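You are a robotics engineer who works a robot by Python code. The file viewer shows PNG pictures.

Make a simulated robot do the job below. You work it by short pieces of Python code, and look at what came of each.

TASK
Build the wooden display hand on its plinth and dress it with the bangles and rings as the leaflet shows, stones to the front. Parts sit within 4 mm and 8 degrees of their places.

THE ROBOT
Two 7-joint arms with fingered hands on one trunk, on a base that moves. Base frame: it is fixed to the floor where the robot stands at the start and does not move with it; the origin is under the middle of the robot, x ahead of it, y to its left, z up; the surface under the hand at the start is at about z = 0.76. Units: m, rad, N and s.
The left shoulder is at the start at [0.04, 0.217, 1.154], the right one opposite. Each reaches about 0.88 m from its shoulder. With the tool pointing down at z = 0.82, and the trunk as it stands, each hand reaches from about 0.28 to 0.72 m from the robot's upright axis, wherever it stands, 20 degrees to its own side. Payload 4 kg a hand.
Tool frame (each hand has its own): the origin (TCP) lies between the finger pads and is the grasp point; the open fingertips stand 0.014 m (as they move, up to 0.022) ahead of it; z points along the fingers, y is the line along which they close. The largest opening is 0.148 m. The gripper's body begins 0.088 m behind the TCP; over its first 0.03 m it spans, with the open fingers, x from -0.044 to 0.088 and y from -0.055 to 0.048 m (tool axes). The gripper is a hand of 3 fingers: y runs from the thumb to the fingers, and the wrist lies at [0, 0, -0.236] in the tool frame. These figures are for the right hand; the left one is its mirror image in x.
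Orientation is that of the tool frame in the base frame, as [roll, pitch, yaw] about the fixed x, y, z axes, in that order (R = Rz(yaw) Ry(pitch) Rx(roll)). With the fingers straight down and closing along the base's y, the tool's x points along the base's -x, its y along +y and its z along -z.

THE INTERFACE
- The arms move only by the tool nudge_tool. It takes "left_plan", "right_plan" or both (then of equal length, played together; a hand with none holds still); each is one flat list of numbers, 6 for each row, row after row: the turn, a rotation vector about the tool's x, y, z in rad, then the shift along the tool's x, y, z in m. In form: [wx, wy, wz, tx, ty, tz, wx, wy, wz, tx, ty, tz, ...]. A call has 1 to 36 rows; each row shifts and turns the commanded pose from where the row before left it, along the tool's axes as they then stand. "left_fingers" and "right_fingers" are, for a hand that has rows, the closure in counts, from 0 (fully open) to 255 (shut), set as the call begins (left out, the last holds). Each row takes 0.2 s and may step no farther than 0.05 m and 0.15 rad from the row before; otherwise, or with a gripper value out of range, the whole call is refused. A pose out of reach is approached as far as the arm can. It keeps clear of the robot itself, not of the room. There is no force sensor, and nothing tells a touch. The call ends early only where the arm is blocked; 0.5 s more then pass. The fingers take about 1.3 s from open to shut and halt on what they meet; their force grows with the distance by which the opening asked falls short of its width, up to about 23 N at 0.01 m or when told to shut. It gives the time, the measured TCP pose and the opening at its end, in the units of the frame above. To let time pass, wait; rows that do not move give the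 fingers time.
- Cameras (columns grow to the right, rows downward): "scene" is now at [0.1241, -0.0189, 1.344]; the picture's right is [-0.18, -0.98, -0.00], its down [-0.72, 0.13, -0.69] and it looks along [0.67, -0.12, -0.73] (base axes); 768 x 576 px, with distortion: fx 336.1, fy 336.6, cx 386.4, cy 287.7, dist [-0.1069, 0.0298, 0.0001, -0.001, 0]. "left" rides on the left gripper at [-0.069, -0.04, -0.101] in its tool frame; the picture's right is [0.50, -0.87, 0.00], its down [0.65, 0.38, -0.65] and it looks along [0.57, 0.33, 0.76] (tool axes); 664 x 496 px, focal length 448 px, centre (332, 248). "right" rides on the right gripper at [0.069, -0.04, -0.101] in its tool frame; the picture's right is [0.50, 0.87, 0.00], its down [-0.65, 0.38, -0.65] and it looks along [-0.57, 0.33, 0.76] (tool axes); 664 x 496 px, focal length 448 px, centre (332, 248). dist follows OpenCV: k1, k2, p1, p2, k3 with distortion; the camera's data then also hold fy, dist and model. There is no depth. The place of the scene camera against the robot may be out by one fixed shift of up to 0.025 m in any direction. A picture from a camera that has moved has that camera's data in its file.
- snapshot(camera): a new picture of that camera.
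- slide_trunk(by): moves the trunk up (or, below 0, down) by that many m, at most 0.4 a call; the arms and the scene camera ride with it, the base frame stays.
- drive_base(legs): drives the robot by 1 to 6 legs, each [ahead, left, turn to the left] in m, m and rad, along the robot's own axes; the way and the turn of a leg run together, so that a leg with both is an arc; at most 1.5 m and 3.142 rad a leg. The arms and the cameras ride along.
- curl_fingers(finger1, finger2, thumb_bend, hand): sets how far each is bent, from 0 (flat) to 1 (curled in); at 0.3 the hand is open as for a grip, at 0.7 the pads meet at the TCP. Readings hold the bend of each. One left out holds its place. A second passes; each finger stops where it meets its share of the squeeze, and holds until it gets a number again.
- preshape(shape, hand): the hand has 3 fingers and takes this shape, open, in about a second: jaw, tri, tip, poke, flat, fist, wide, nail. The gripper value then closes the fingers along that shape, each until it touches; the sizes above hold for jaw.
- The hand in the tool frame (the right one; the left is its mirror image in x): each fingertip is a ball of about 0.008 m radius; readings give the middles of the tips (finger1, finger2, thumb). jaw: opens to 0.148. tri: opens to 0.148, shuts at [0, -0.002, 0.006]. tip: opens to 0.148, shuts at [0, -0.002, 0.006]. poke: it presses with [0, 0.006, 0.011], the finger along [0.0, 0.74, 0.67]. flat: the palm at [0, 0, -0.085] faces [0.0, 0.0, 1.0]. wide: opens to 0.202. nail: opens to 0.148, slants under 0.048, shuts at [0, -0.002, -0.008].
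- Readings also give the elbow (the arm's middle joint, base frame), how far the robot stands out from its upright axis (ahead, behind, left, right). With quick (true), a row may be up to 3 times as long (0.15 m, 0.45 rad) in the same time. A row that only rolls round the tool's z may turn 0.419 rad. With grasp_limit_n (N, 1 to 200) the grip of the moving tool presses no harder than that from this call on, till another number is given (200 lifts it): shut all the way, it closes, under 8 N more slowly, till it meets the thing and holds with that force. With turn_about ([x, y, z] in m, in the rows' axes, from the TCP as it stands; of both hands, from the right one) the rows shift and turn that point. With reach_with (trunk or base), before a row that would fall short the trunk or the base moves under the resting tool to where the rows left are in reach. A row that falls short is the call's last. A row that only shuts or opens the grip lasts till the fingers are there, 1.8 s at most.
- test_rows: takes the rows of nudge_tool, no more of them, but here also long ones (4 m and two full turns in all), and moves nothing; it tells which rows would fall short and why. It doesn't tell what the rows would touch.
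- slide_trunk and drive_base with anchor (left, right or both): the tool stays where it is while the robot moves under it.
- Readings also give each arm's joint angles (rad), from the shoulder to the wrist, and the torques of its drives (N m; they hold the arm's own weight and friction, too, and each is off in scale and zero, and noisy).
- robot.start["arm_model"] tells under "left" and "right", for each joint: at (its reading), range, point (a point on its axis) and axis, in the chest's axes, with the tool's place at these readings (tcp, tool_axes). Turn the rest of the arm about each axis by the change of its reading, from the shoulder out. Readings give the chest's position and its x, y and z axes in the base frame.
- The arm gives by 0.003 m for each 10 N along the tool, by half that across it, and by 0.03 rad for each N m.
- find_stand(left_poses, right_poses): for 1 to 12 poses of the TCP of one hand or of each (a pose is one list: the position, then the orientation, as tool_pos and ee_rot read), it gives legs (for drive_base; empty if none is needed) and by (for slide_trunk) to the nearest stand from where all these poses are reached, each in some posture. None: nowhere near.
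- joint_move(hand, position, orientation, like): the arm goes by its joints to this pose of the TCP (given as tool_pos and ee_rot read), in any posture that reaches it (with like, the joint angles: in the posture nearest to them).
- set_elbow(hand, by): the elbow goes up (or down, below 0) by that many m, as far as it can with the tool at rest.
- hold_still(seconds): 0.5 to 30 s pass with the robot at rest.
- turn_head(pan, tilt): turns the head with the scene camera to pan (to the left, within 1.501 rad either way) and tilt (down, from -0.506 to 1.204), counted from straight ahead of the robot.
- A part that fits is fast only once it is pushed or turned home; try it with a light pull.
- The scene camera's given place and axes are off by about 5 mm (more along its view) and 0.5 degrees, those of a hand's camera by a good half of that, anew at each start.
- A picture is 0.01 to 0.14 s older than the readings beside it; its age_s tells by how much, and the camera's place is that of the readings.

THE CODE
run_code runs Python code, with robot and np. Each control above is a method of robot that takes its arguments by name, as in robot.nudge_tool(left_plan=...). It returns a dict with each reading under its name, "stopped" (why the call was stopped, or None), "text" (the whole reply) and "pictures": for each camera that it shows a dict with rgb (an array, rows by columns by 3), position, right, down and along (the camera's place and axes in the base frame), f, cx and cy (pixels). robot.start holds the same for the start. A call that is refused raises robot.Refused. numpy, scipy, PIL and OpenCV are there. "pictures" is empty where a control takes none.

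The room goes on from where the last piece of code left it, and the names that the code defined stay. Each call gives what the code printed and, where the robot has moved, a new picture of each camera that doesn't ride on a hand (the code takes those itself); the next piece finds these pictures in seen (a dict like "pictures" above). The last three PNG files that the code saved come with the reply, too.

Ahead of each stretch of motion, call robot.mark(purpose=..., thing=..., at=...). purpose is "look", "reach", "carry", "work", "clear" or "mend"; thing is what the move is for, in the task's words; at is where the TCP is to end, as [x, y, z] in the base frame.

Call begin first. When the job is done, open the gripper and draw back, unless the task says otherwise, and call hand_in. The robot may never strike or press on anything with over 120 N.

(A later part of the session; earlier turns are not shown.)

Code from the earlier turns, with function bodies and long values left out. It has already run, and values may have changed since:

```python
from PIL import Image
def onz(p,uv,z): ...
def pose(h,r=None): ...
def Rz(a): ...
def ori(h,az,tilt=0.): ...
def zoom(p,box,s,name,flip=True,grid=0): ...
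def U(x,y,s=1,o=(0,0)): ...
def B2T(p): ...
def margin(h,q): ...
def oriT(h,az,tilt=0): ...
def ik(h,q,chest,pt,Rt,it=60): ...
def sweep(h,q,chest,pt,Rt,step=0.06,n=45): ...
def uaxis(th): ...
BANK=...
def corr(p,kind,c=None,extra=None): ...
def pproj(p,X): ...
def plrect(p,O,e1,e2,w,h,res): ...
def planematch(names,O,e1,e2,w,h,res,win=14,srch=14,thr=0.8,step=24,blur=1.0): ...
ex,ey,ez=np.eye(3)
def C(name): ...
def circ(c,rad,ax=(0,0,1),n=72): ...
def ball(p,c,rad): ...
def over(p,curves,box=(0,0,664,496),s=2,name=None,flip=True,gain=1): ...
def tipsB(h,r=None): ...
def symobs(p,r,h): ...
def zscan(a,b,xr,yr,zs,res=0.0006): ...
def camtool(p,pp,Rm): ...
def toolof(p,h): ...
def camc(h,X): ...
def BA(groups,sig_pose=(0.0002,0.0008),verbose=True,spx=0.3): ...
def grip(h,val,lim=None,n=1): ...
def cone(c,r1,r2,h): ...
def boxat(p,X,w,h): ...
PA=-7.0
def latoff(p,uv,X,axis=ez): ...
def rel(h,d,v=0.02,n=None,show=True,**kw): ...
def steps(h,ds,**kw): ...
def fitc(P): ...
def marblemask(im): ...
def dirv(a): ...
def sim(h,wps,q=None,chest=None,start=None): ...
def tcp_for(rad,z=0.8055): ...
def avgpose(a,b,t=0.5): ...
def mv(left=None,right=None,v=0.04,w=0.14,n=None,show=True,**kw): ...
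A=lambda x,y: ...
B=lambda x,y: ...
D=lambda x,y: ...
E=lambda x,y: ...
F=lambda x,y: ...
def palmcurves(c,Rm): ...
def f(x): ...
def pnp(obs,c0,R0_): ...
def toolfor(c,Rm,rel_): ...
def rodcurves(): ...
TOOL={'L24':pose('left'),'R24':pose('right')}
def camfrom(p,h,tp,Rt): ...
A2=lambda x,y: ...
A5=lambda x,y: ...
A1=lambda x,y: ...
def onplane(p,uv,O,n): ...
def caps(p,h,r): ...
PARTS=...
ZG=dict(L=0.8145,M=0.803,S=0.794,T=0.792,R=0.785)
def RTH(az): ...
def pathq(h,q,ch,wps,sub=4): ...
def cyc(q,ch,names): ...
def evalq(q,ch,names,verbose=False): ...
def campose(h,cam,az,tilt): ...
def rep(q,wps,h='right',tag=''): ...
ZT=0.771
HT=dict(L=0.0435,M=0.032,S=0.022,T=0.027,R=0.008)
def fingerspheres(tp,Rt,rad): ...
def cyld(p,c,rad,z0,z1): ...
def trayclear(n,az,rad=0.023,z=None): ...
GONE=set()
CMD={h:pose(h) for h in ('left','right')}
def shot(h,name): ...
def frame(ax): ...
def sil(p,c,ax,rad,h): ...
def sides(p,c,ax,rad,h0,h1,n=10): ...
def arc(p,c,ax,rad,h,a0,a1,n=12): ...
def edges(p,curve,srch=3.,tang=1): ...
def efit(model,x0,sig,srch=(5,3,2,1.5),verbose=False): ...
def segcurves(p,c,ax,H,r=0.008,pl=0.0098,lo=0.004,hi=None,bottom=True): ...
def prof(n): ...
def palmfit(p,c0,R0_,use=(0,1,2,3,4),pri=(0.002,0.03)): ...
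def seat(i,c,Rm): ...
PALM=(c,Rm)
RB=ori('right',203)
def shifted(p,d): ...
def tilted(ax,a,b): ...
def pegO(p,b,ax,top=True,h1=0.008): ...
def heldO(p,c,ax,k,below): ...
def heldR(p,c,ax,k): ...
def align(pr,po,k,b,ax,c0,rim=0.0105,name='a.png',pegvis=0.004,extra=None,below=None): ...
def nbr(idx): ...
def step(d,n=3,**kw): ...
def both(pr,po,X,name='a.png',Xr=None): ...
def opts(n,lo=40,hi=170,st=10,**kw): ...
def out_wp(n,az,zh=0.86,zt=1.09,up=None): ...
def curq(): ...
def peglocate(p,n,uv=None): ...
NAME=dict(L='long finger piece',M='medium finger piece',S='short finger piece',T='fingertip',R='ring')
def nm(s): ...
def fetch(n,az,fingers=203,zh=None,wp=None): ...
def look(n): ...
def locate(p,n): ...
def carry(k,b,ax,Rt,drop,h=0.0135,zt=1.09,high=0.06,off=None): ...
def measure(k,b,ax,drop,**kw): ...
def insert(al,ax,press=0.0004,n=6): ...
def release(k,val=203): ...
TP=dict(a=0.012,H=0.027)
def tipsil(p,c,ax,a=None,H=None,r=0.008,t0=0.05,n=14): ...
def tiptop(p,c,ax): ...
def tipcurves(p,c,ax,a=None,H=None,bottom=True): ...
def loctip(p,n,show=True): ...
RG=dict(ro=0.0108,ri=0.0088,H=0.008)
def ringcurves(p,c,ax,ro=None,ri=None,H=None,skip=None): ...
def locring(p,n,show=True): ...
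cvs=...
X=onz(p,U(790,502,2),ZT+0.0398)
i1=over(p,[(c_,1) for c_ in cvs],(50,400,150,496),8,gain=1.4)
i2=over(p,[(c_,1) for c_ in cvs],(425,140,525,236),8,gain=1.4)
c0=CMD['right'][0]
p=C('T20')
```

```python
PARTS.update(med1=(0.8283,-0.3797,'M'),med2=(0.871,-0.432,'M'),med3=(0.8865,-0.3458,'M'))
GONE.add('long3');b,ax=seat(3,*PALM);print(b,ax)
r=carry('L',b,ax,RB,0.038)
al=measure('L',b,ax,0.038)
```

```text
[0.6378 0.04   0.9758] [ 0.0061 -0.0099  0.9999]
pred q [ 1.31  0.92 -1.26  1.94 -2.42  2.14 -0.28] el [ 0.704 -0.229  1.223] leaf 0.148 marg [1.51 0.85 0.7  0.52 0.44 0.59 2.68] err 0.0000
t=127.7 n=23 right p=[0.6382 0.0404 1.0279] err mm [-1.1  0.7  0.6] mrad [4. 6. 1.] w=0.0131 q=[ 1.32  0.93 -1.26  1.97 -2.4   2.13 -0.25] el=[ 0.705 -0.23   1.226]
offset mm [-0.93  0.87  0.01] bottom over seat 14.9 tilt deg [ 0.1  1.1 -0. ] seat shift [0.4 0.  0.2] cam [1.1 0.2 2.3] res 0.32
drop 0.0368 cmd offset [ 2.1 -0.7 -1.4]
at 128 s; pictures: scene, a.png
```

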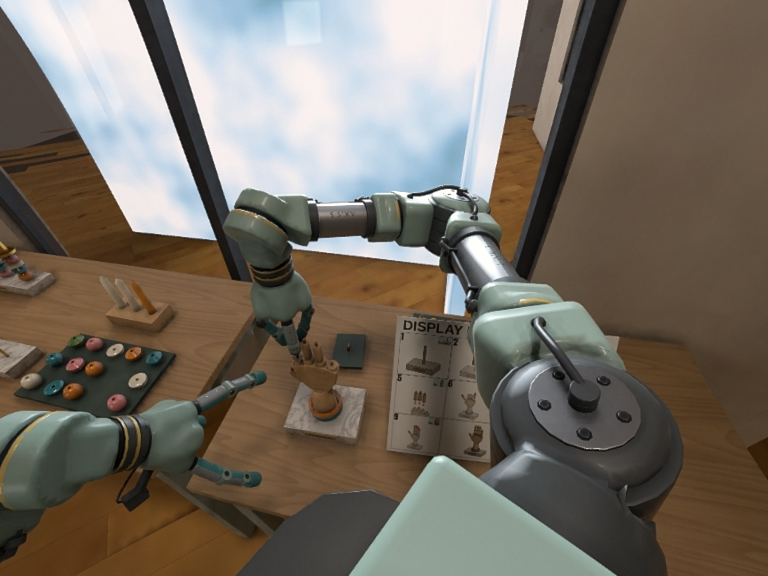

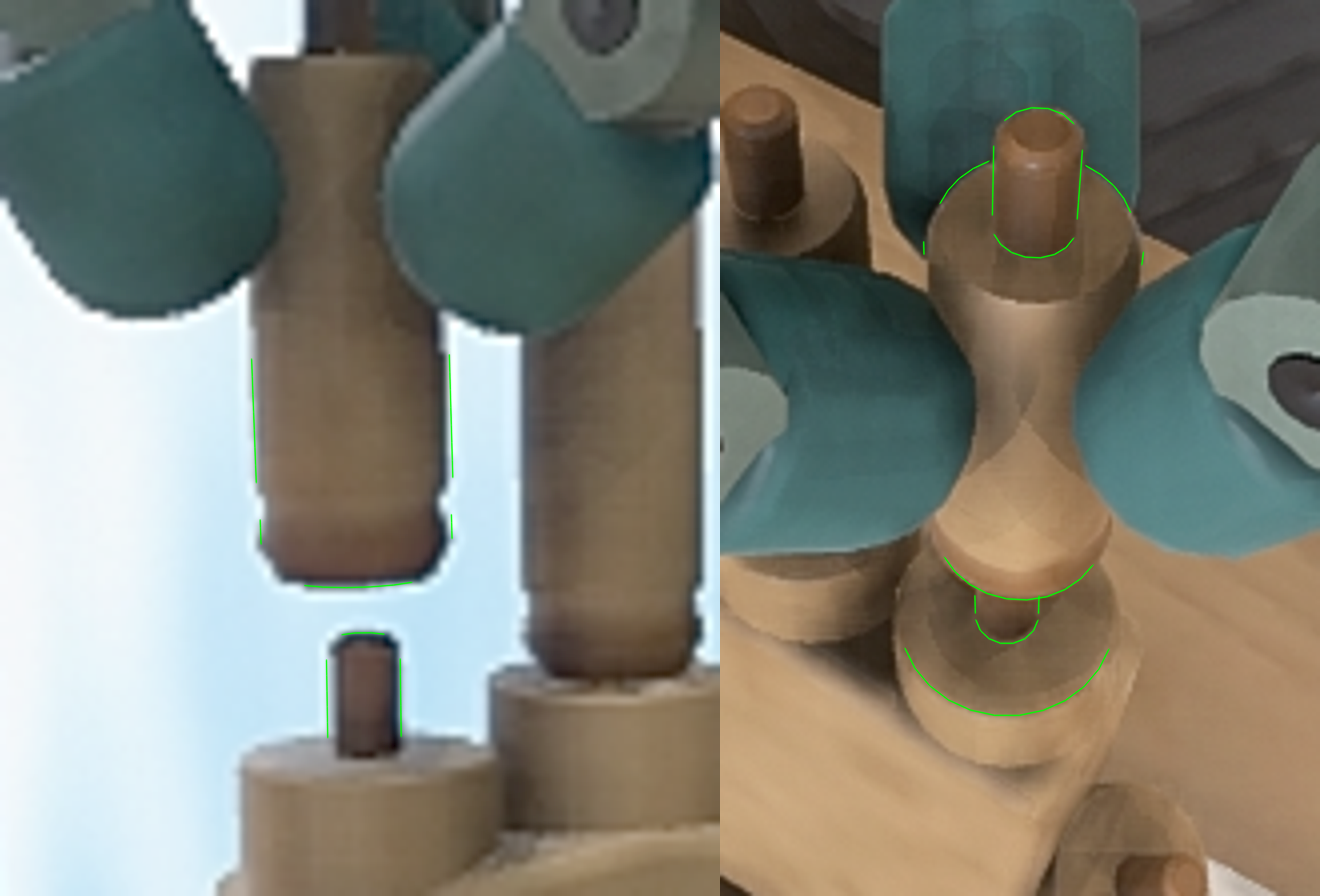

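```python
r=insert(al,ax)
```

```text
t=129.1 n=6 right p=[0.6401 0.0401 1.0134] err mm [-0.1  1.1  1.4] mrad [6. 5. 1.] w=0.0132 q=[ 1.29  0.93 -1.27  1.97 -2.41  2.09 -0.24] el=[ 0.703 -0.235  1.22 ]
dtorque [-1.1 -0.2 -0.6 -0.4  0.   0.1  0. ]
at 129 s; pictures: scene, a.png
```

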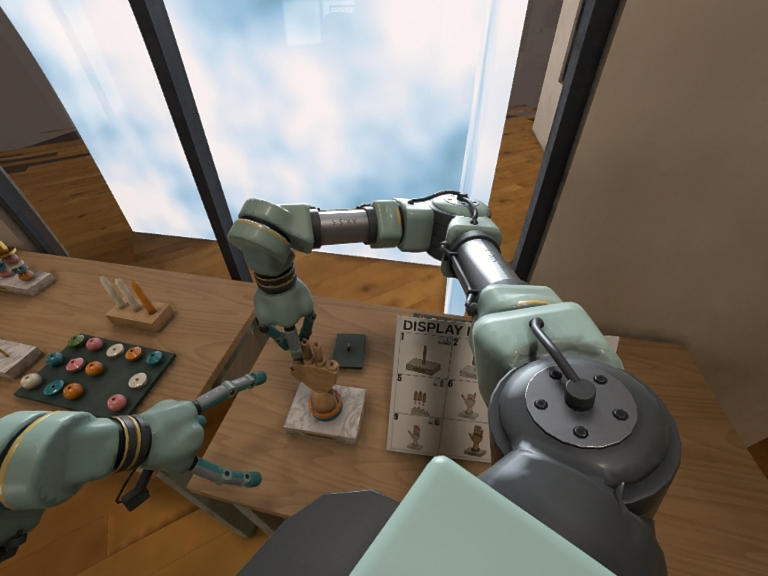

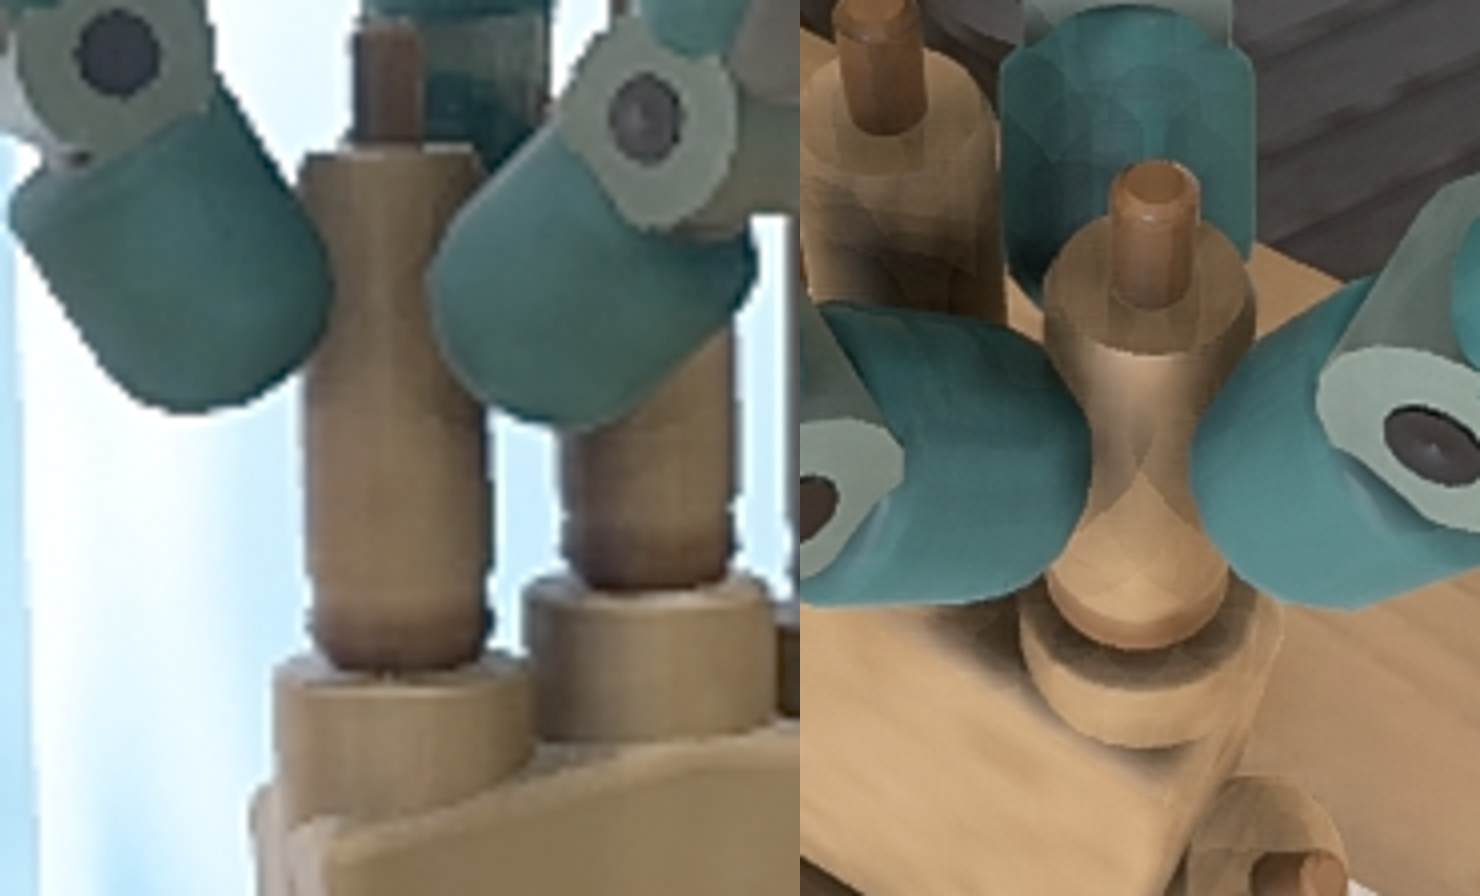

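```python
r=release('L')
pr=shot('right',nm('H'));po=shot('left',nm('O'));both(pr,po,b+ax*0.018)
zoom(po,(0,0,664,496),2,'f.png')
print(r['left_fingertips'],r['left_tool_pos'],r['left_width'],r['left_elbow'])
lp,lR=pose('left');print([np.round(lp+lR@np.array(t),3) for t in r['left_fingertips']])
for i in range(5): print(i,seat(i,*PALM))
for n in ['medA','med4']: opts(n,60,200,10)
```

```text
t 130.2 None right p [0.6396, 0.0388, 1.0114] w 0.0299 [[0.0191, 0.0114, 0.0062], [-0.019, 0.0105, 0.0059], [0.0, -0.0224, 0.0059]]
[[-0.0716, 0.0409, 0.0058], [0.0711, 0.0415, 0.0058], [-0.0002, -0.0822, 0.0059]] [0.4856, 0.1023, 1.0041] 0.1479 [0.1219, 0.2994, 1.0933]
[array([0.422, 0.06 , 0.973]), array([0.54 , 0.064, 1.052]), array([0.503, 0.177, 0.973])]
0 (array([ 0.6294, -0.0251,  0.9667]), array([ 0.0061, -0.0099,  0.9999]))
1 (array([ 0.6323, -0.0035,  0.9769]), array([ 0.0061, -0.0099,  0.9999]))
2 (array([0.6351, 0.0182, 0.9809]), array([ 0.0061, -0.0099,  0.9999]))
3 (array([0.6378, 0.04  , 0.9758]), array([ 0.0061, -0.0099,  0.9999]))
4 (array([0.6397, 0.057 , 0.9301]), array([0.0743, 0.5319, 0.8435]))
medA [(60, 9.1, 'red'), (70, 10.6, 'red'), (80, 12.8, 'red'), (90, 15.6, 'red'), (100, 17.0, 'red'), (110, 14.0, 'red'), (120, 11.5, 'red'), (130, 9.7, 'red'), (140, 8.6, 'red'), (150, 8.2, 'red'), (160, 8.2, 'red'), (170, 8.3, 'red'), (180, 9.1, 'red'), (190, 10.6, 'red')]
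med4 [(60, 9.7, 'med3'), (70, 9.3, 'tipE'), (80, 4.3, 'tipE'), (90, 0.7, 'tipE'), (100, -0.9, 'tipE'), (110, 0.2, 'tipE'), (120, -2.6, 'med3'), (130, -6.9, 'med3'), (140, -10.4, 'med3'), (150, -6.1, 'med3'), (160, -1.5, 'med3'), (170, 4.0, 'med3'), (180, 9.7, 'med3'), (190, 9.3, 'tipE')]
at 130 s; pictures: scene, a.png, f.png
```

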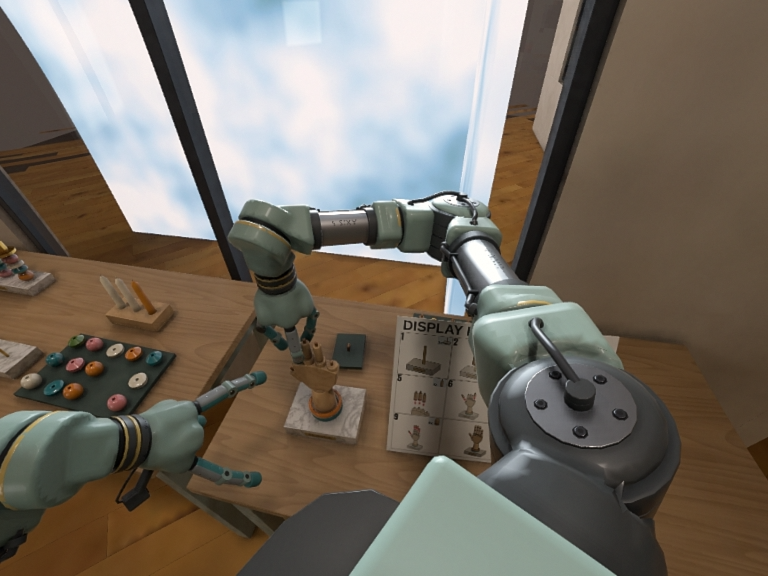

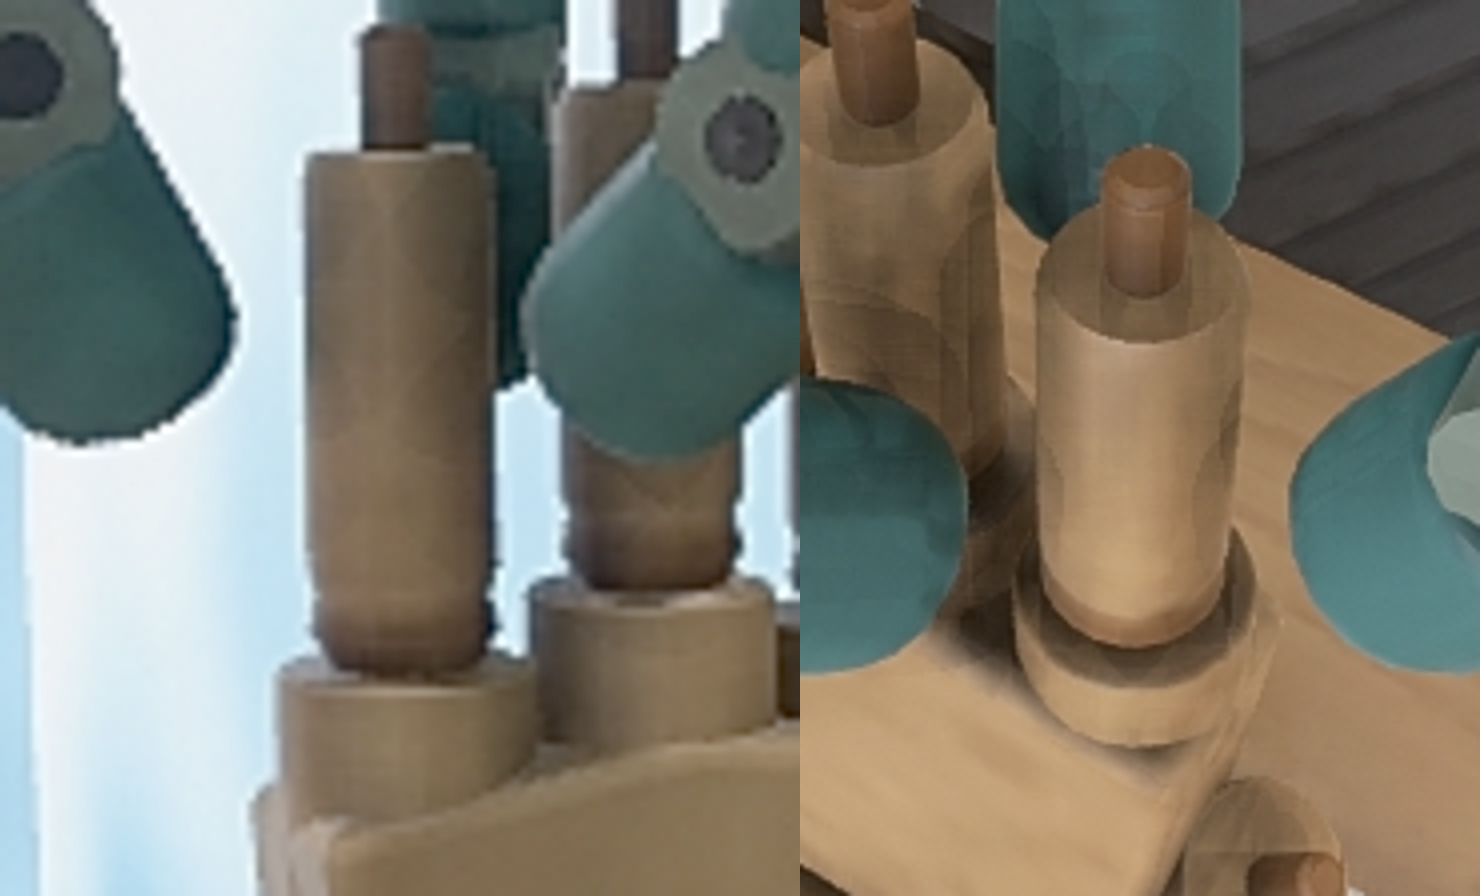

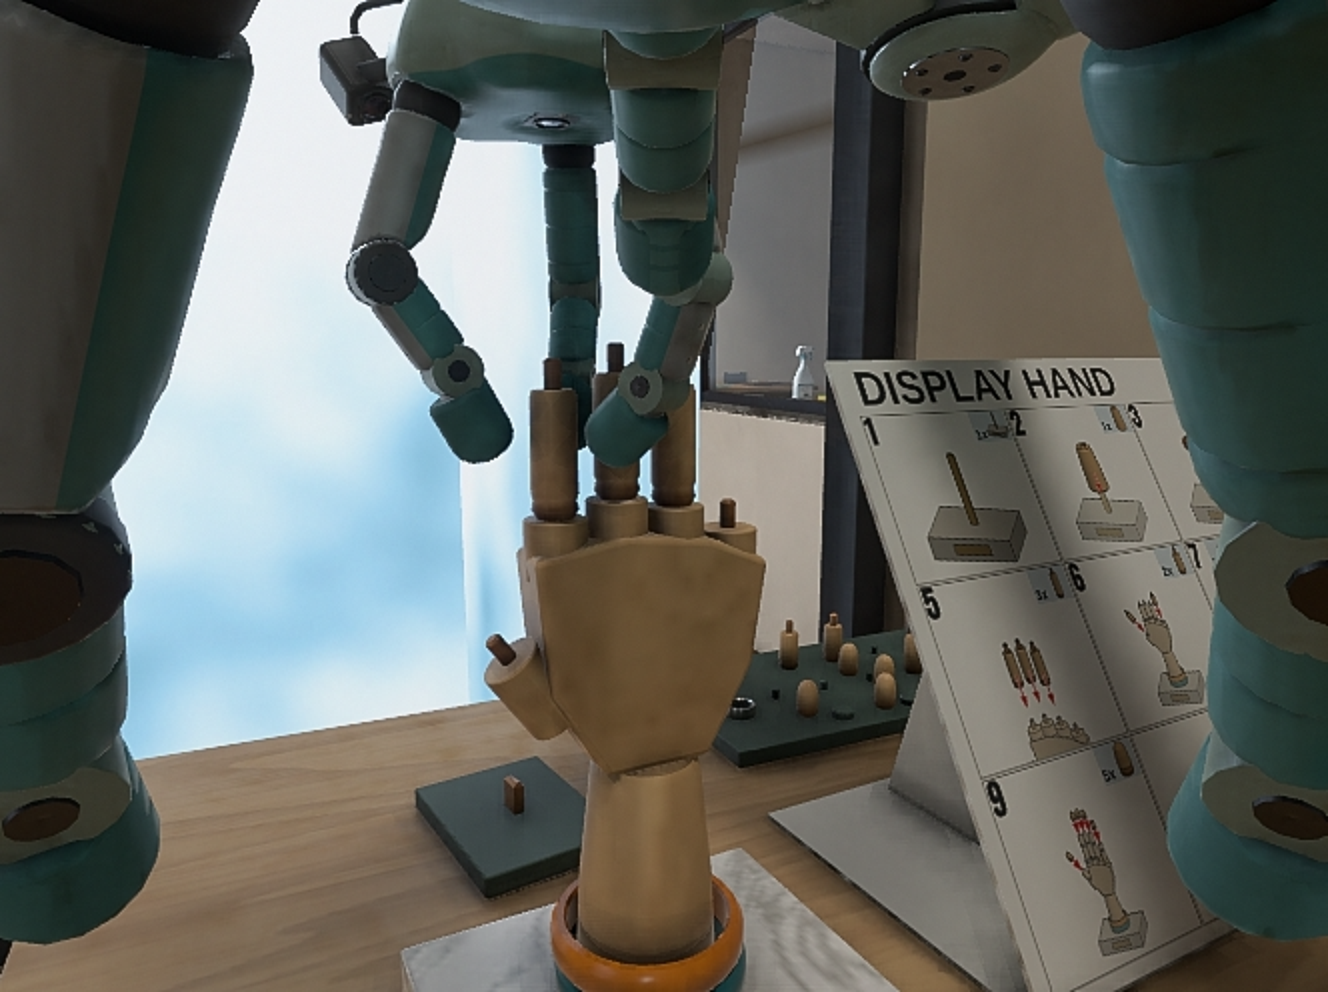

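```python
b4,a4=seat(4,*PALM)
def mth(z):
    bb=b4+z[:3];a=tilted(a4,z[3],z[4]);q=dict(pr);q['position']=pr['position']+z[5:8]
    o=pegO(po,bb,a)+[arc(po,bb,a,0.0102,0,-180,140,24)][:1]+sides(po,bb,a,0.0105,-0.012,-0.002,6)[:2]
    rr=[arc(q,bb,a,0.003,0,-80,80,8),arc(q,bb,a,0.0102,0,-120,120,20),arc(q,bb,a,0.0027,0.0093,120,240,6)]+sides(q,bb,a,0.003,0.001,0.008,5)
    return [(po,cv) for cv in o]+[(q,cv) for cv in rr]
shifted(pr,0)
z,e=efit(mth,np.zeros(8),[0.002]*3+[0.04]*2+[0.0015]*3,srch=(5,3,2,1.5),verbose=True)
a=tilted(a4,z[3],z[4]);print(b4+z[:3],a,np.degrees(np.arccos(a[2])),np.degrees(np.arctan2(a[1],a[0])))
M=mth(z);q=M[-1][0]
i1=over(po,[(cv,1) for p_,cv in M if p_ is po],boxat(po,b4,80,80),10,gain=1.5);i2=over(q,[(cv,1) for p_,cv in M if p_ is q],boxat(q,b4,100,100),8,gain=1.2)
Image.fromarray(np.hstack([i1,i2])).save('a.png')
# right hand envelope
def handspheres(tp,Rt,rad=0.023):
    out=fingerspheres(tp,Rt,rad)
    for a_ in (30,150,270):
        d=dirv(a_)
        for rr,zz,s in ((0.06,-0.045,0.013),(0.055,-0.065,0.013),(0.045,-0.09,0.015),(0.03,-0.11,0.03)): out.append((tp+Rt@(rr*d+[0,0,zz]),s))
    out.append((tp+Rt@np.array([0.069,-0.04,-0.108]),0.02))
    for zz in (-0.14,-0.18,-0.236): out.append((tp+Rt@np.array([0,0,zz]),0.05))
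    return out
LT=[lp+lR@np.array(t) for t in r['left_fingertips']]
for az in (203,173,143):
  for hh in (0.027,0.06,0.12):
    tp=b4+a4*hh;S=handspheres(tp,RTH(az));print(az,hh,np.round(tp,3),'left tip clear',[round(min(np.linalg.norm(c-t)-s-0.012 for c,s in S),3) for t in LT])
```

```text
fit [ 0.0009 -0.0007 -0.0003  0.0544  0.0074 -0.0005 -0.0007 -0.0003] sd [0.0009 0.0004 0.0004 0.0073 0.0083 0.0009 0.0004 0.0008] med px 0.23
[0.6406 0.0563 0.9299] [0.0668 0.5773 0.8138] 35.53234775906587 83.39902719504771
203 0.027 [0.642 0.071 0.953] left tip clear [np.float64(0.148), np.float64(0.043), np.float64(0.111)]
203 0.06 [0.644 0.089 0.981] left tip clear [np.float64(0.16), np.float64(0.038), np.float64(0.111)]
203 0.12 [0.649 0.121 1.031] left tip clear [np.float64(0.189), np.float64(0.063), np.float64(0.125)]
173 0.027 [0.642 0.071 0.953] left tip clear [np.float64(0.145), np.float64(0.059), np.float64(0.086)]
173 0.06 [0.644 0.089 0.981] left tip clear [np.float64(0.157), np.float64(0.057), np.float64(0.086)]
173 0.12 [0.649 0.121 1.031] left tip clear [np.float64(0.187), np.float64(0.074), np.float64(0.108)]
143 0.027 [0.642 0.071 0.953] left tip clear [np.float64(0.162), np.float64(0.072), np.float64(0.08)]
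143 0.06 [0.644 0.089 0.981] left tip clear [np.float64(0.173), np.float64(0.076), np.float64(0.079)]
143 0.12 [0.649 0.121 1.031] left tip clear [np.float64(0.197), np.float64(0.086), np.float64(0.103)]
at 130 s; pictures: a.png
```

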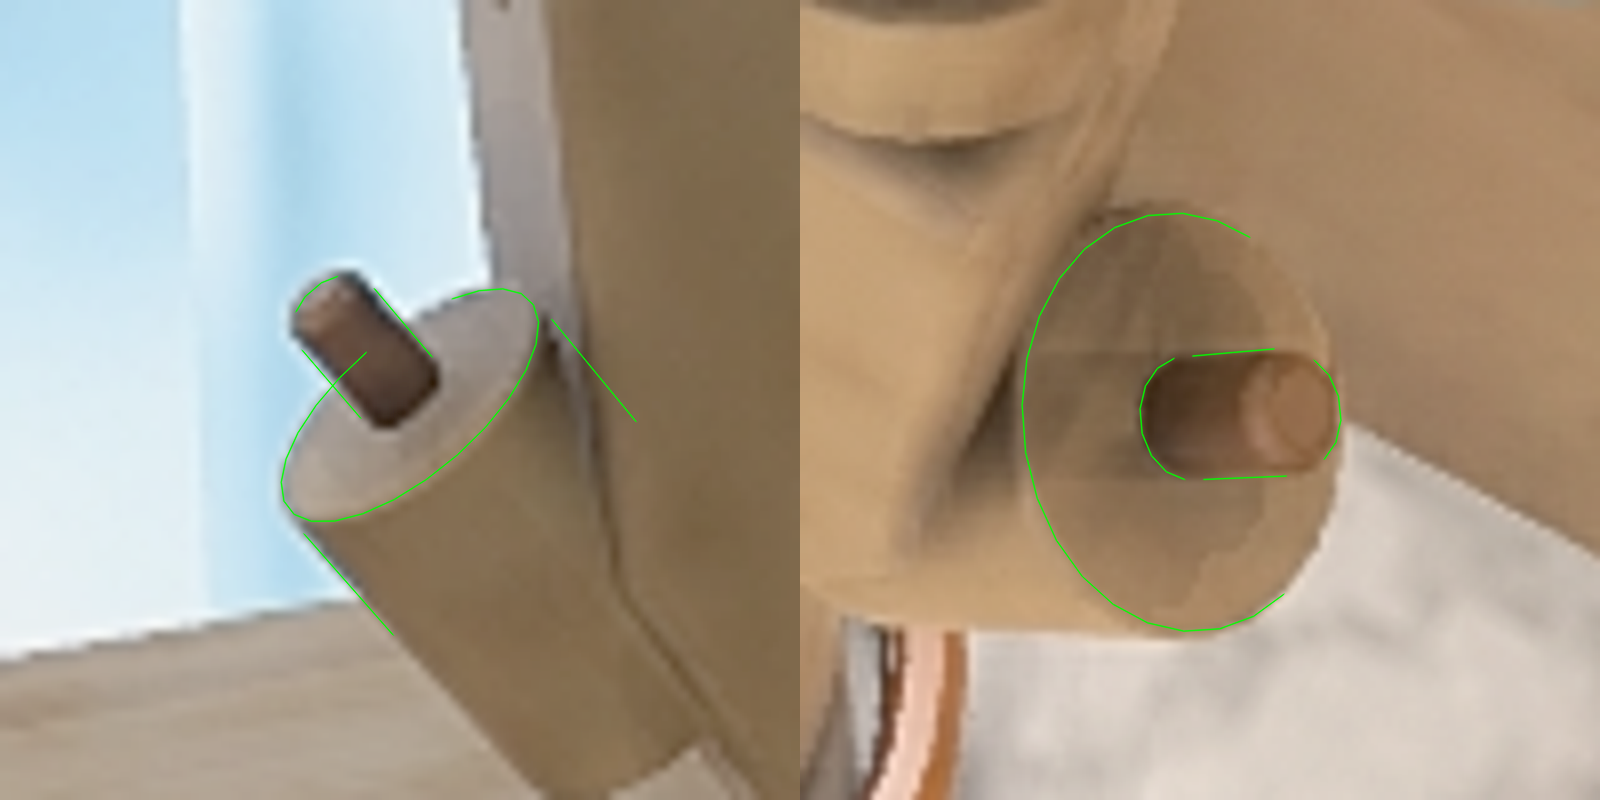

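```python
TH=35.
B4=np.array([0.6403,0.0566,0.930]);A4=Rz(PA)@np.array([0,np.sin(np.radians(TH)),np.cos(np.radians(TH))]);print(A4,-RTH(203)[:,2])
def sim_out(c0,R0_,n,az,zt=1.09,up=0.045):
    x,y,k=PARTS[n];Ra=ori('right',az)
    return [(c0,R0_),(c0-R0_[:,2]*up,R0_),([c0[0]+0.01,c0[1]-0.01,max(zt,c0[2]+0.06)],R0_),([x,y,zt],Ra),([x,y,ZG[k]],Ra)]
def sim_in(n,az,hov,Rt,zt=1.09,via=None):
    x,y,k=PARTS[n];Ra=ori('right',az)
    return [([x,y,ZG[k]],Ra),([x,y,zt],Ra)]+(via or [([hov[0],hov[1],max(zt,hov[2]+0.06)],Rt)])+[(hov,Rt)]
def arr(w): return [(np.array(a[0],float),a[1]) for a in w]
RT=RTH(203);hovT=B4+A4*0.04
for first,az1 in (('medA',100),('medA',130),('medA',160),('med4',65),('med4',185)):
    q=curq();c0,R0_=CMD['right']
    q=rep(q,arr(sim_out(c0,R0_,first,az1)),tag=first+str(az1))
    q=rep(q,arr(sim_in(first,az1,hovT,RT,via=[([0.67,0.06,1.09],RB),(B4+A4*0.11,RT)])),tag='  thumb')
```

```text
[0.0699 0.5693 0.8192] [0.0699 0.5693 0.8192]
medA100 q [ 0.76  1.08 -1.03  0.77 -2.08  1.39  0.49] el [ 0.675 -0.323  1.146] leaf 0.106 marg [1.5  1.21 1.29 0.55 0.38 0.61 2.45] err 0.0000
  thumb q [ 1.45  0.42 -1.78  1.12 -2.38  2.43 -0.75] el [ 0.645 -0.055  1.231] leaf 0.106 marg [1.38 0.75 0.73 0.73 0.37 0.36 2.14] err 0.0000
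medA130 q [ 0.81  1.09 -1.14  0.77 -2.    1.35 -0.02] el [ 0.678 -0.322  1.152] leaf 0.111 marg [1.5  1.21 1.29 0.55 0.42 0.62 2.65] err 0.0000
  thumb q [ 1.45  0.42 -1.78  1.12 -2.39  2.44 -0.75] el [ 0.645 -0.055  1.231] leaf 0.111 marg [1.38 0.75 0.73 0.73 0.42 0.36 2.13] err 0.0000
medA160 q [ 0.85  1.09 -1.24  0.77 -1.93  1.32 -0.53] el [ 0.68  -0.321  1.157] leaf 0.115 marg [1.46 1.2  1.25 0.55 0.45 0.62 2.3 ] err 0.0000
  thumb q [ 1.45  0.42 -1.77  1.12 -2.39  2.44 -0.75] el [ 0.645 -0.055  1.23 ] leaf 0.115 marg [1.38 0.75 0.73 0.73 0.45 0.36 2.13] err 0.0000
med465 q [ 0.74  1.27 -1.32  0.9  -1.71  1.17  1.1 ] el [ 0.67  -0.382  1.183] leaf 0.127 marg [1.5  1.02 1.24 0.55 0.45 0.59 1.85] err 0.0000
  thumb q [ 1.46  0.42 -1.78  1.12 -2.38  2.43 -0.75] el [ 0.645 -0.055  1.231] leaf 0.127 marg [1.38 0.75 0.73 0.69 0.46 0.36 1.85] err 0.0000
med4185 q [ 0.9   1.28 -1.59  0.9  -1.56  1.1  -0.99] el [ 0.675 -0.376  1.193] leaf 0.134 marg [1.48 1.01 0.97 0.55 0.45 0.63 1.79] err 0.0000
  thumb q [ 1.45  0.42 -1.77  1.12 -2.4   2.44 -0.75] el [ 0.645 -0.055  1.23 ] leaf 0.134 marg [1.38 0.75 0.74 0.69 0.47 0.35 1.79] err 0.0000
at 130 s; pictures: none, as the robot has not moved
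```

```python
OFFM=np.array([0.002,0.0012,0])
def fetch(n,az,fingers=203,zh=None,wp=None,up=0.045,zt=1.09):
    x,y,k=PARTS[n];wp=wp or out_wp(n,az,zh or ZG[k],zt=zt,up=up)
    wp=wp[:-2]+[(np.array(w[0],float)+OFFM,)+tuple(w[1:]) for w in wp[-2:]]
    robot.mark(purpose="reach", thing=NAME[k], at=[float(x),float(y),ZG[k]])
    rep(curq(),wp,tag='pred');r=mv(right=wp,right_fingers=fingers);return look(n)
d,tp=fetch('medA',120)
p=C(list(BANK)[-1]);zoom(p,(0,0,664,496),2,'f.png')
```

```text
pred q [ 0.8   1.07 -1.1   0.75 -2.03  1.37  0.14] el [ 0.677 -0.319  1.149] leaf 0.109 marg [1.5  1.21 1.29 0.55 0.42 0.62 2.66] err 0.0000
t=135.0 n=22 right p=[ 0.9102 -0.2169  0.7993] err mm [-2.   0.6 -1.7] mrad [ 7.  2. -5.] w=0.0302 q=[ 0.78  1.11 -1.12  0.82 -2.    1.35  0.19] el=[ 0.676 -0.329  1.156]
medA [ 0.9089 -0.2194 -0.0001] res 0.25
T28 part minus grip mm [-1.2 -1.5] tcp z 0.7987
at 135 s; pictures: scene, r.png, f.png
```

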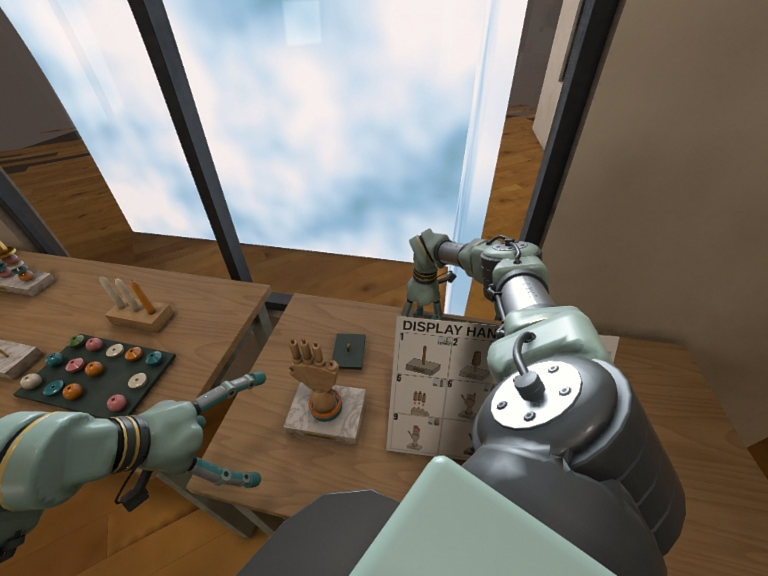

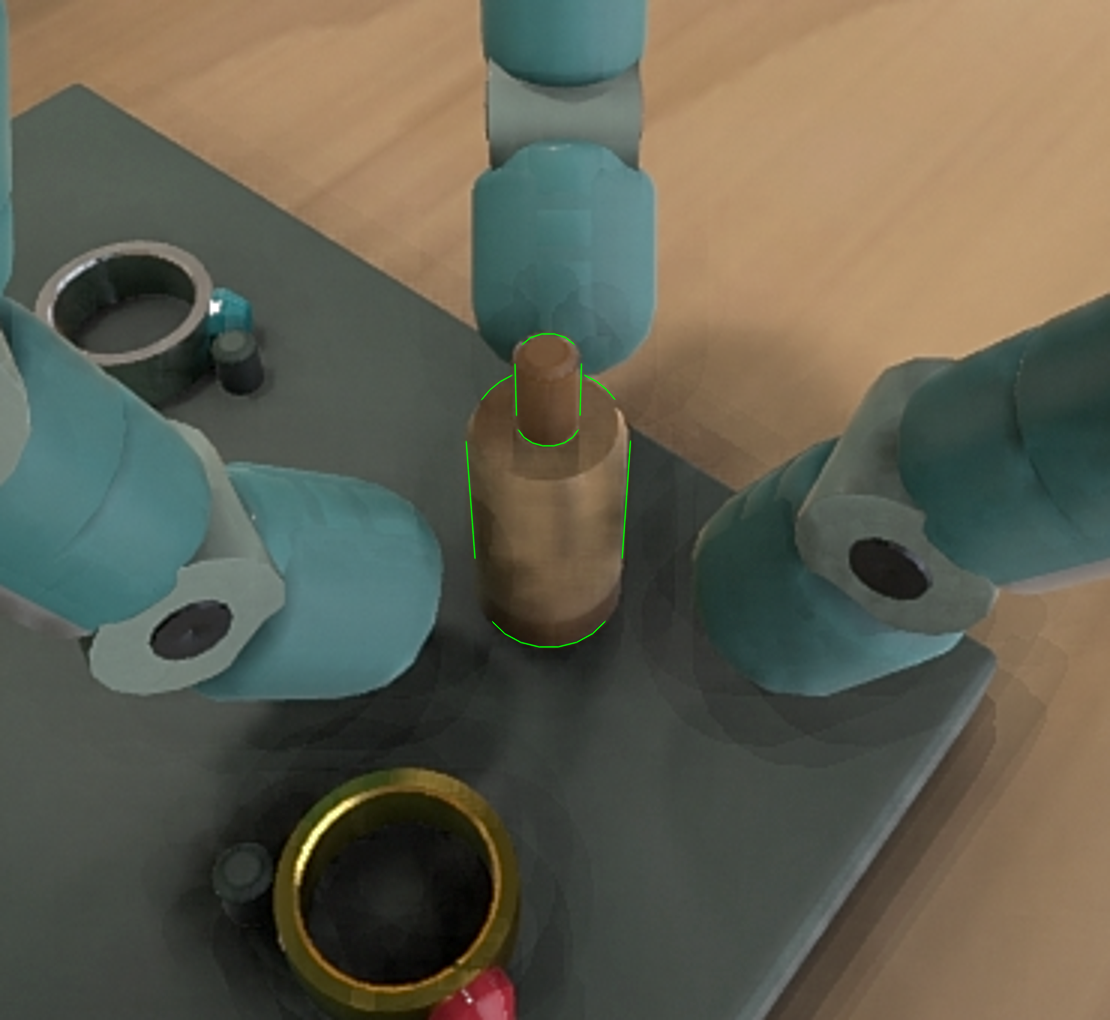

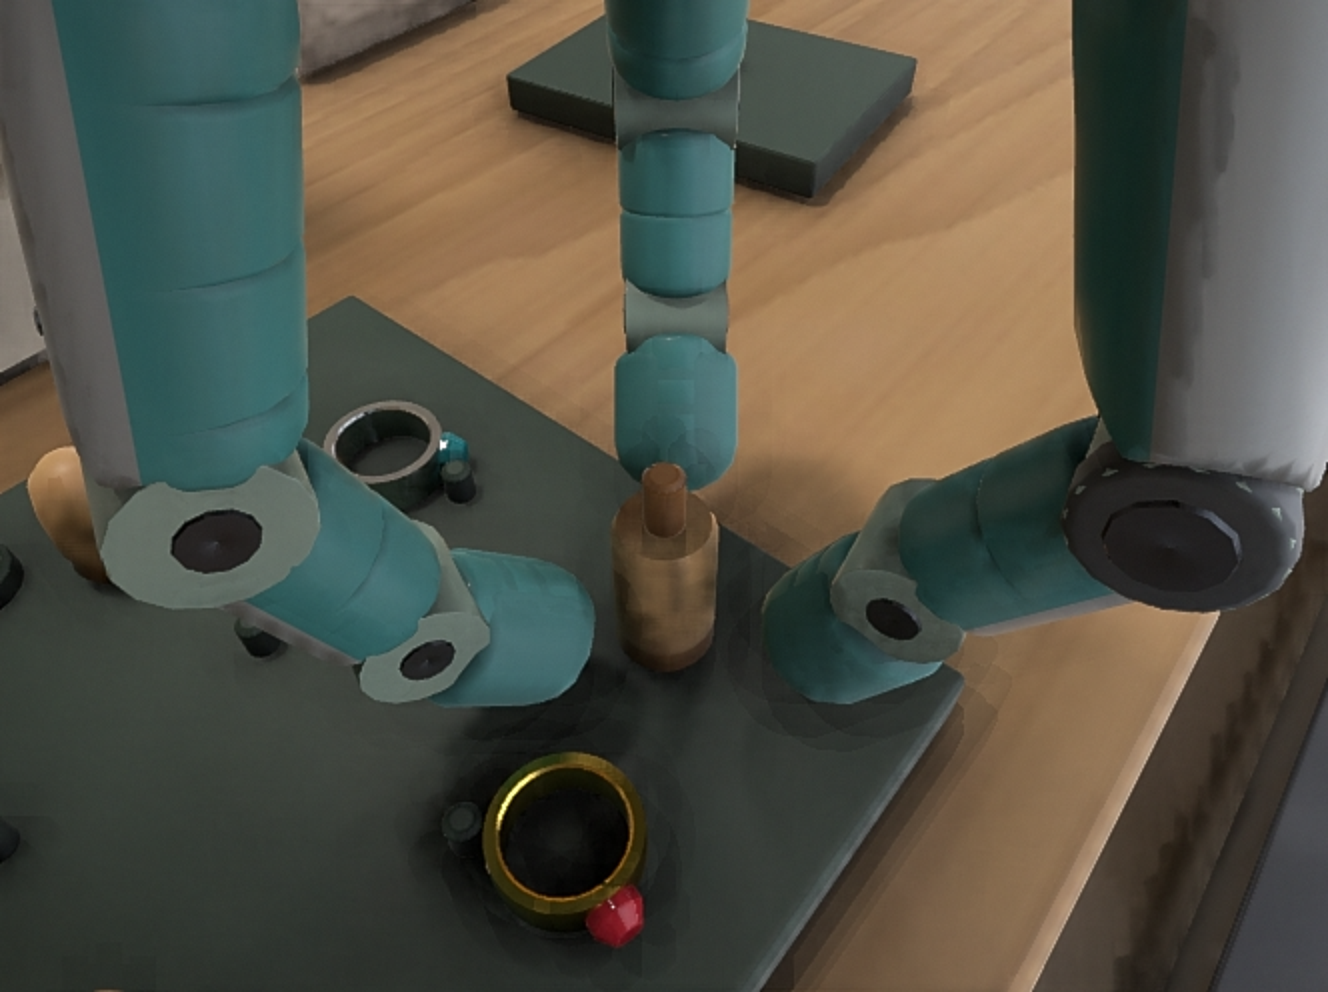

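```python
p=C('T28');cvs=[]
for n,uv in [('silver',(383,441)),('red',(566,834))]:
    X=onz(p,U(*uv,2),ZT+0.008);PARTS[n]=(X[0],X[1],'R');z,cv=locring(p,n);cvs+=cv;PARTS[n]=(z[0],z[1],'R')
for n,uv in [('silver',(452,449)),('red',(616,917))]:
    X=onz(p,U(*uv,2),ZT+0.004);v=X[:2]-PARTS[n][:2];print(n,X,np.hypot(*v),np.degrees(np.arctan2(v[1],v[0])))
for n,uv in [('silver',(456,468)),('red',(461,820))]:
    X=onz(p,U(*uv,2),ZT+0.006);v=X[:2]-PARTS[n][:2];print('peg',n,X,np.hypot(*v),np.degrees(np.arctan2(v[1],v[0])))
i1=over(p,[(c_,1) for c_ in cvs],(150,185,250,285),8,gain=1.4);i2=over(p,[(c_,1) for c_ in cvs],(215,370,335,490),6.667,gain=1.4);Image.fromarray(np.hstack([i1,i2[:800]])).save('f.png')
r=step([d[0],d[1],0.0005],n=1)
r=grip('right',255,10);d,tp=look('medA')
```

```text
silver [ 0.8435 -0.2127 -0.0004] res 0.36
red [ 0.9145 -0.2569 -0.0007] res 0.20
silver [ 0.8534 -0.2054  0.775 ] 0.0122567132417241 36.33308983767535
red [ 0.9258 -0.2623  0.775 ] 0.012531713088409963 -25.296376362197552
peg silver [ 0.8587 -0.2103  0.777 ] 0.01536980527723929 8.80327378163071
peg red [ 0.901  -0.2626  0.777 ] 0.014617741504053323 -157.2353744427318
t=135.5 n=1 right p=[ 0.9102 -0.2188  0.7998] err mm [-0.8  0.2 -1.7] mrad [ 5.  3. -1.] w=0.0302 q=[ 0.78  1.12 -1.12  0.84 -2.    1.35  0.2 ] el=[ 0.677 -0.33   1.153]
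t 137.4 None right p [0.9102, -0.2193, 0.7999] w 0.0104 [[0.0119, 0.0072, 0.0066], [-0.011, 0.0064, 0.0054], [0.0001, -0.0125, 0.0054]]
medA [ 0.9104 -0.2205  0.0001] res 0.42
T29 part minus grip mm [ 1.3 -1.6] tcp z 0.7992
at 137 s; pictures: scene, f.png, r.png
```

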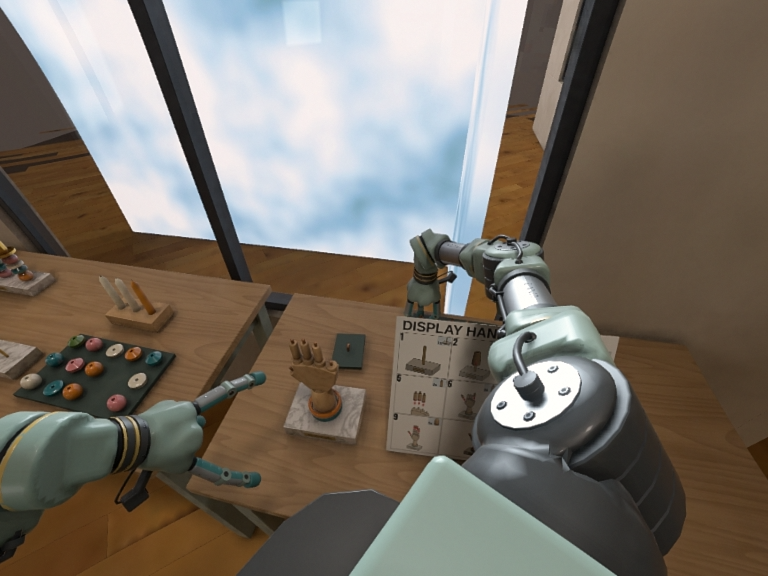

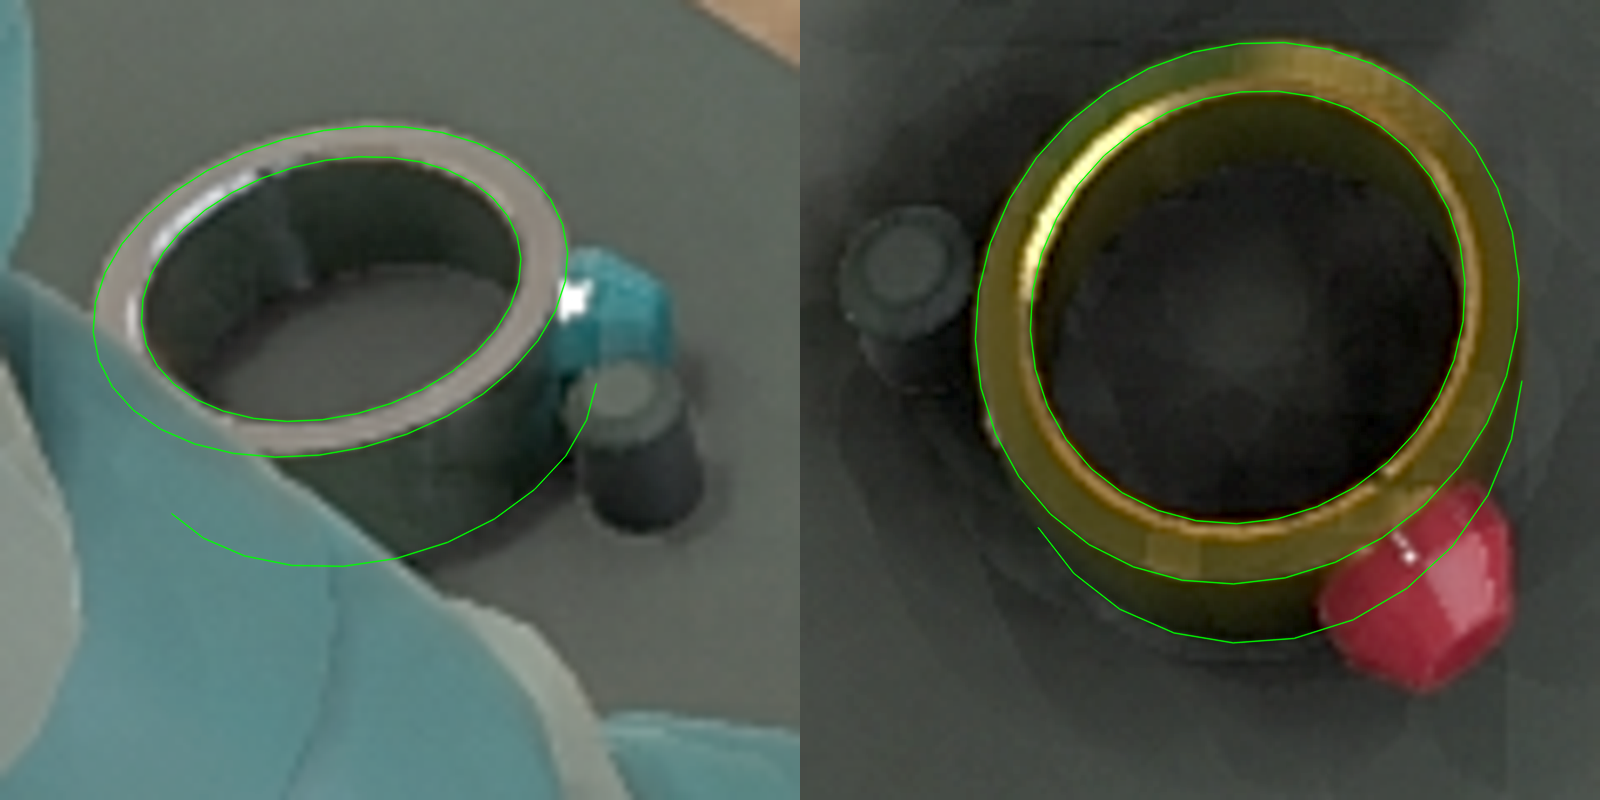

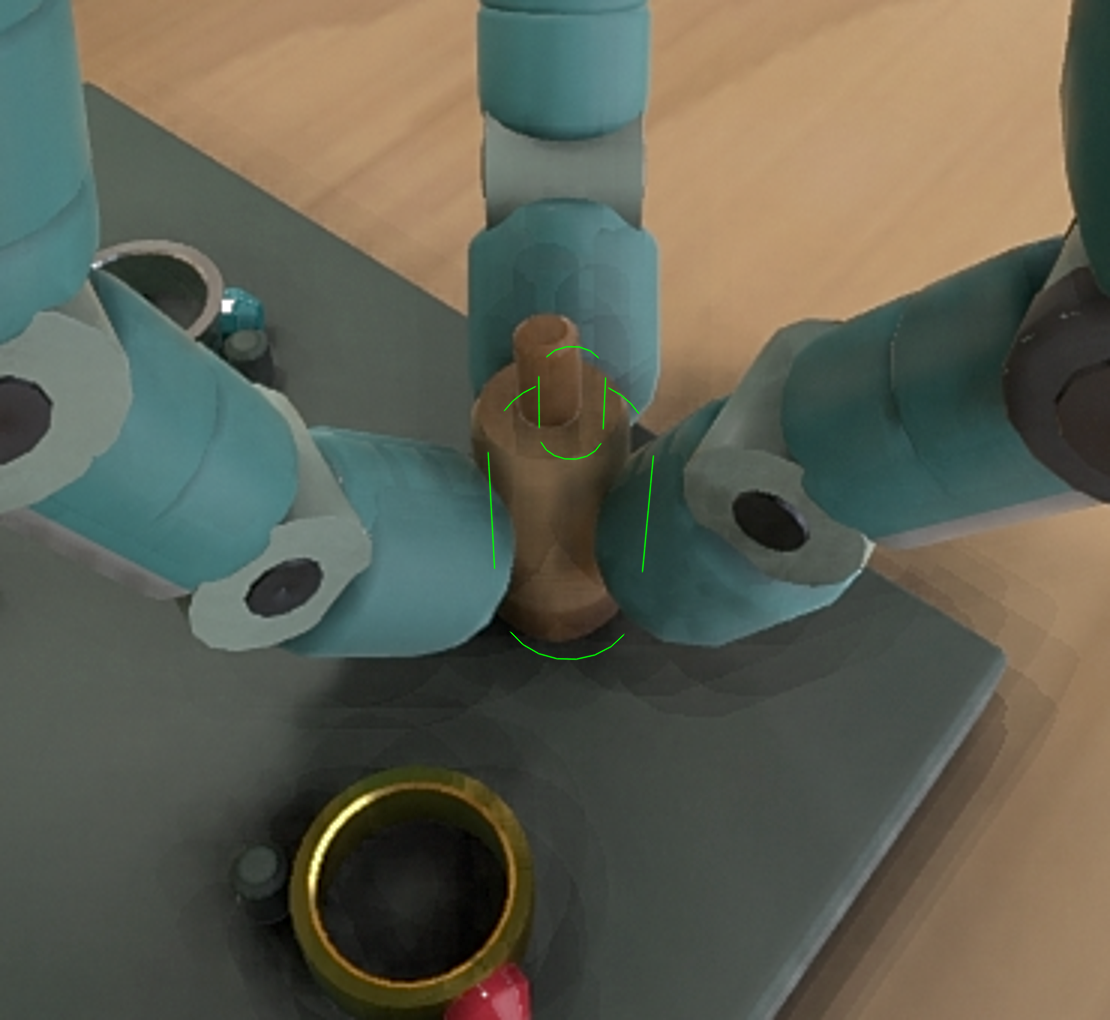

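```python
def heldfit(N,k,drop,lat0=(0,0)):
    p=C(N);tp,Rt=TOOL[N];best=None
    for dx in (-0.0012,0,0.0012):
      for dy in (-0.0012,0,0.0012):
        m=lambda z:[(p,cv) for cv in heldR(p,tp+Rt@(np.array([dx,dy,drop])+z[:3]),Rt@np.array([z[3],z[4],-1])/np.linalg.norm([z[3],z[4],1]),k)]
        z,e=efit(m,np.zeros(5),[0.001,0.001,0.001,0.02,0.02],srch=(4,2.5,1.5))
        if best is None or e<best[0]: best=(e,np.array([dx,dy,drop])+z[:3],np.array([z[3],z[4],-1]),[cv for _,cv in m(z)])
    print('held bottom (tool) mm',np.round(best[1]*1000,1),'tilt',np.round(np.degrees(best[2][:2]),1),'res %.2f'%best[0])
    over(p,[(c_,1) for c_ in best[3]],(250,190,420,370),5,'r.png',gain=1.3);return best[1],best[2]
hb,ha=heldfit('T29','M',0.027)
```

```text
held bottom (tool) mm [ 0.7  0.7 27.9] tilt [-2.4  2.7] res 0.17
at 137 s; pictures: r.png
```

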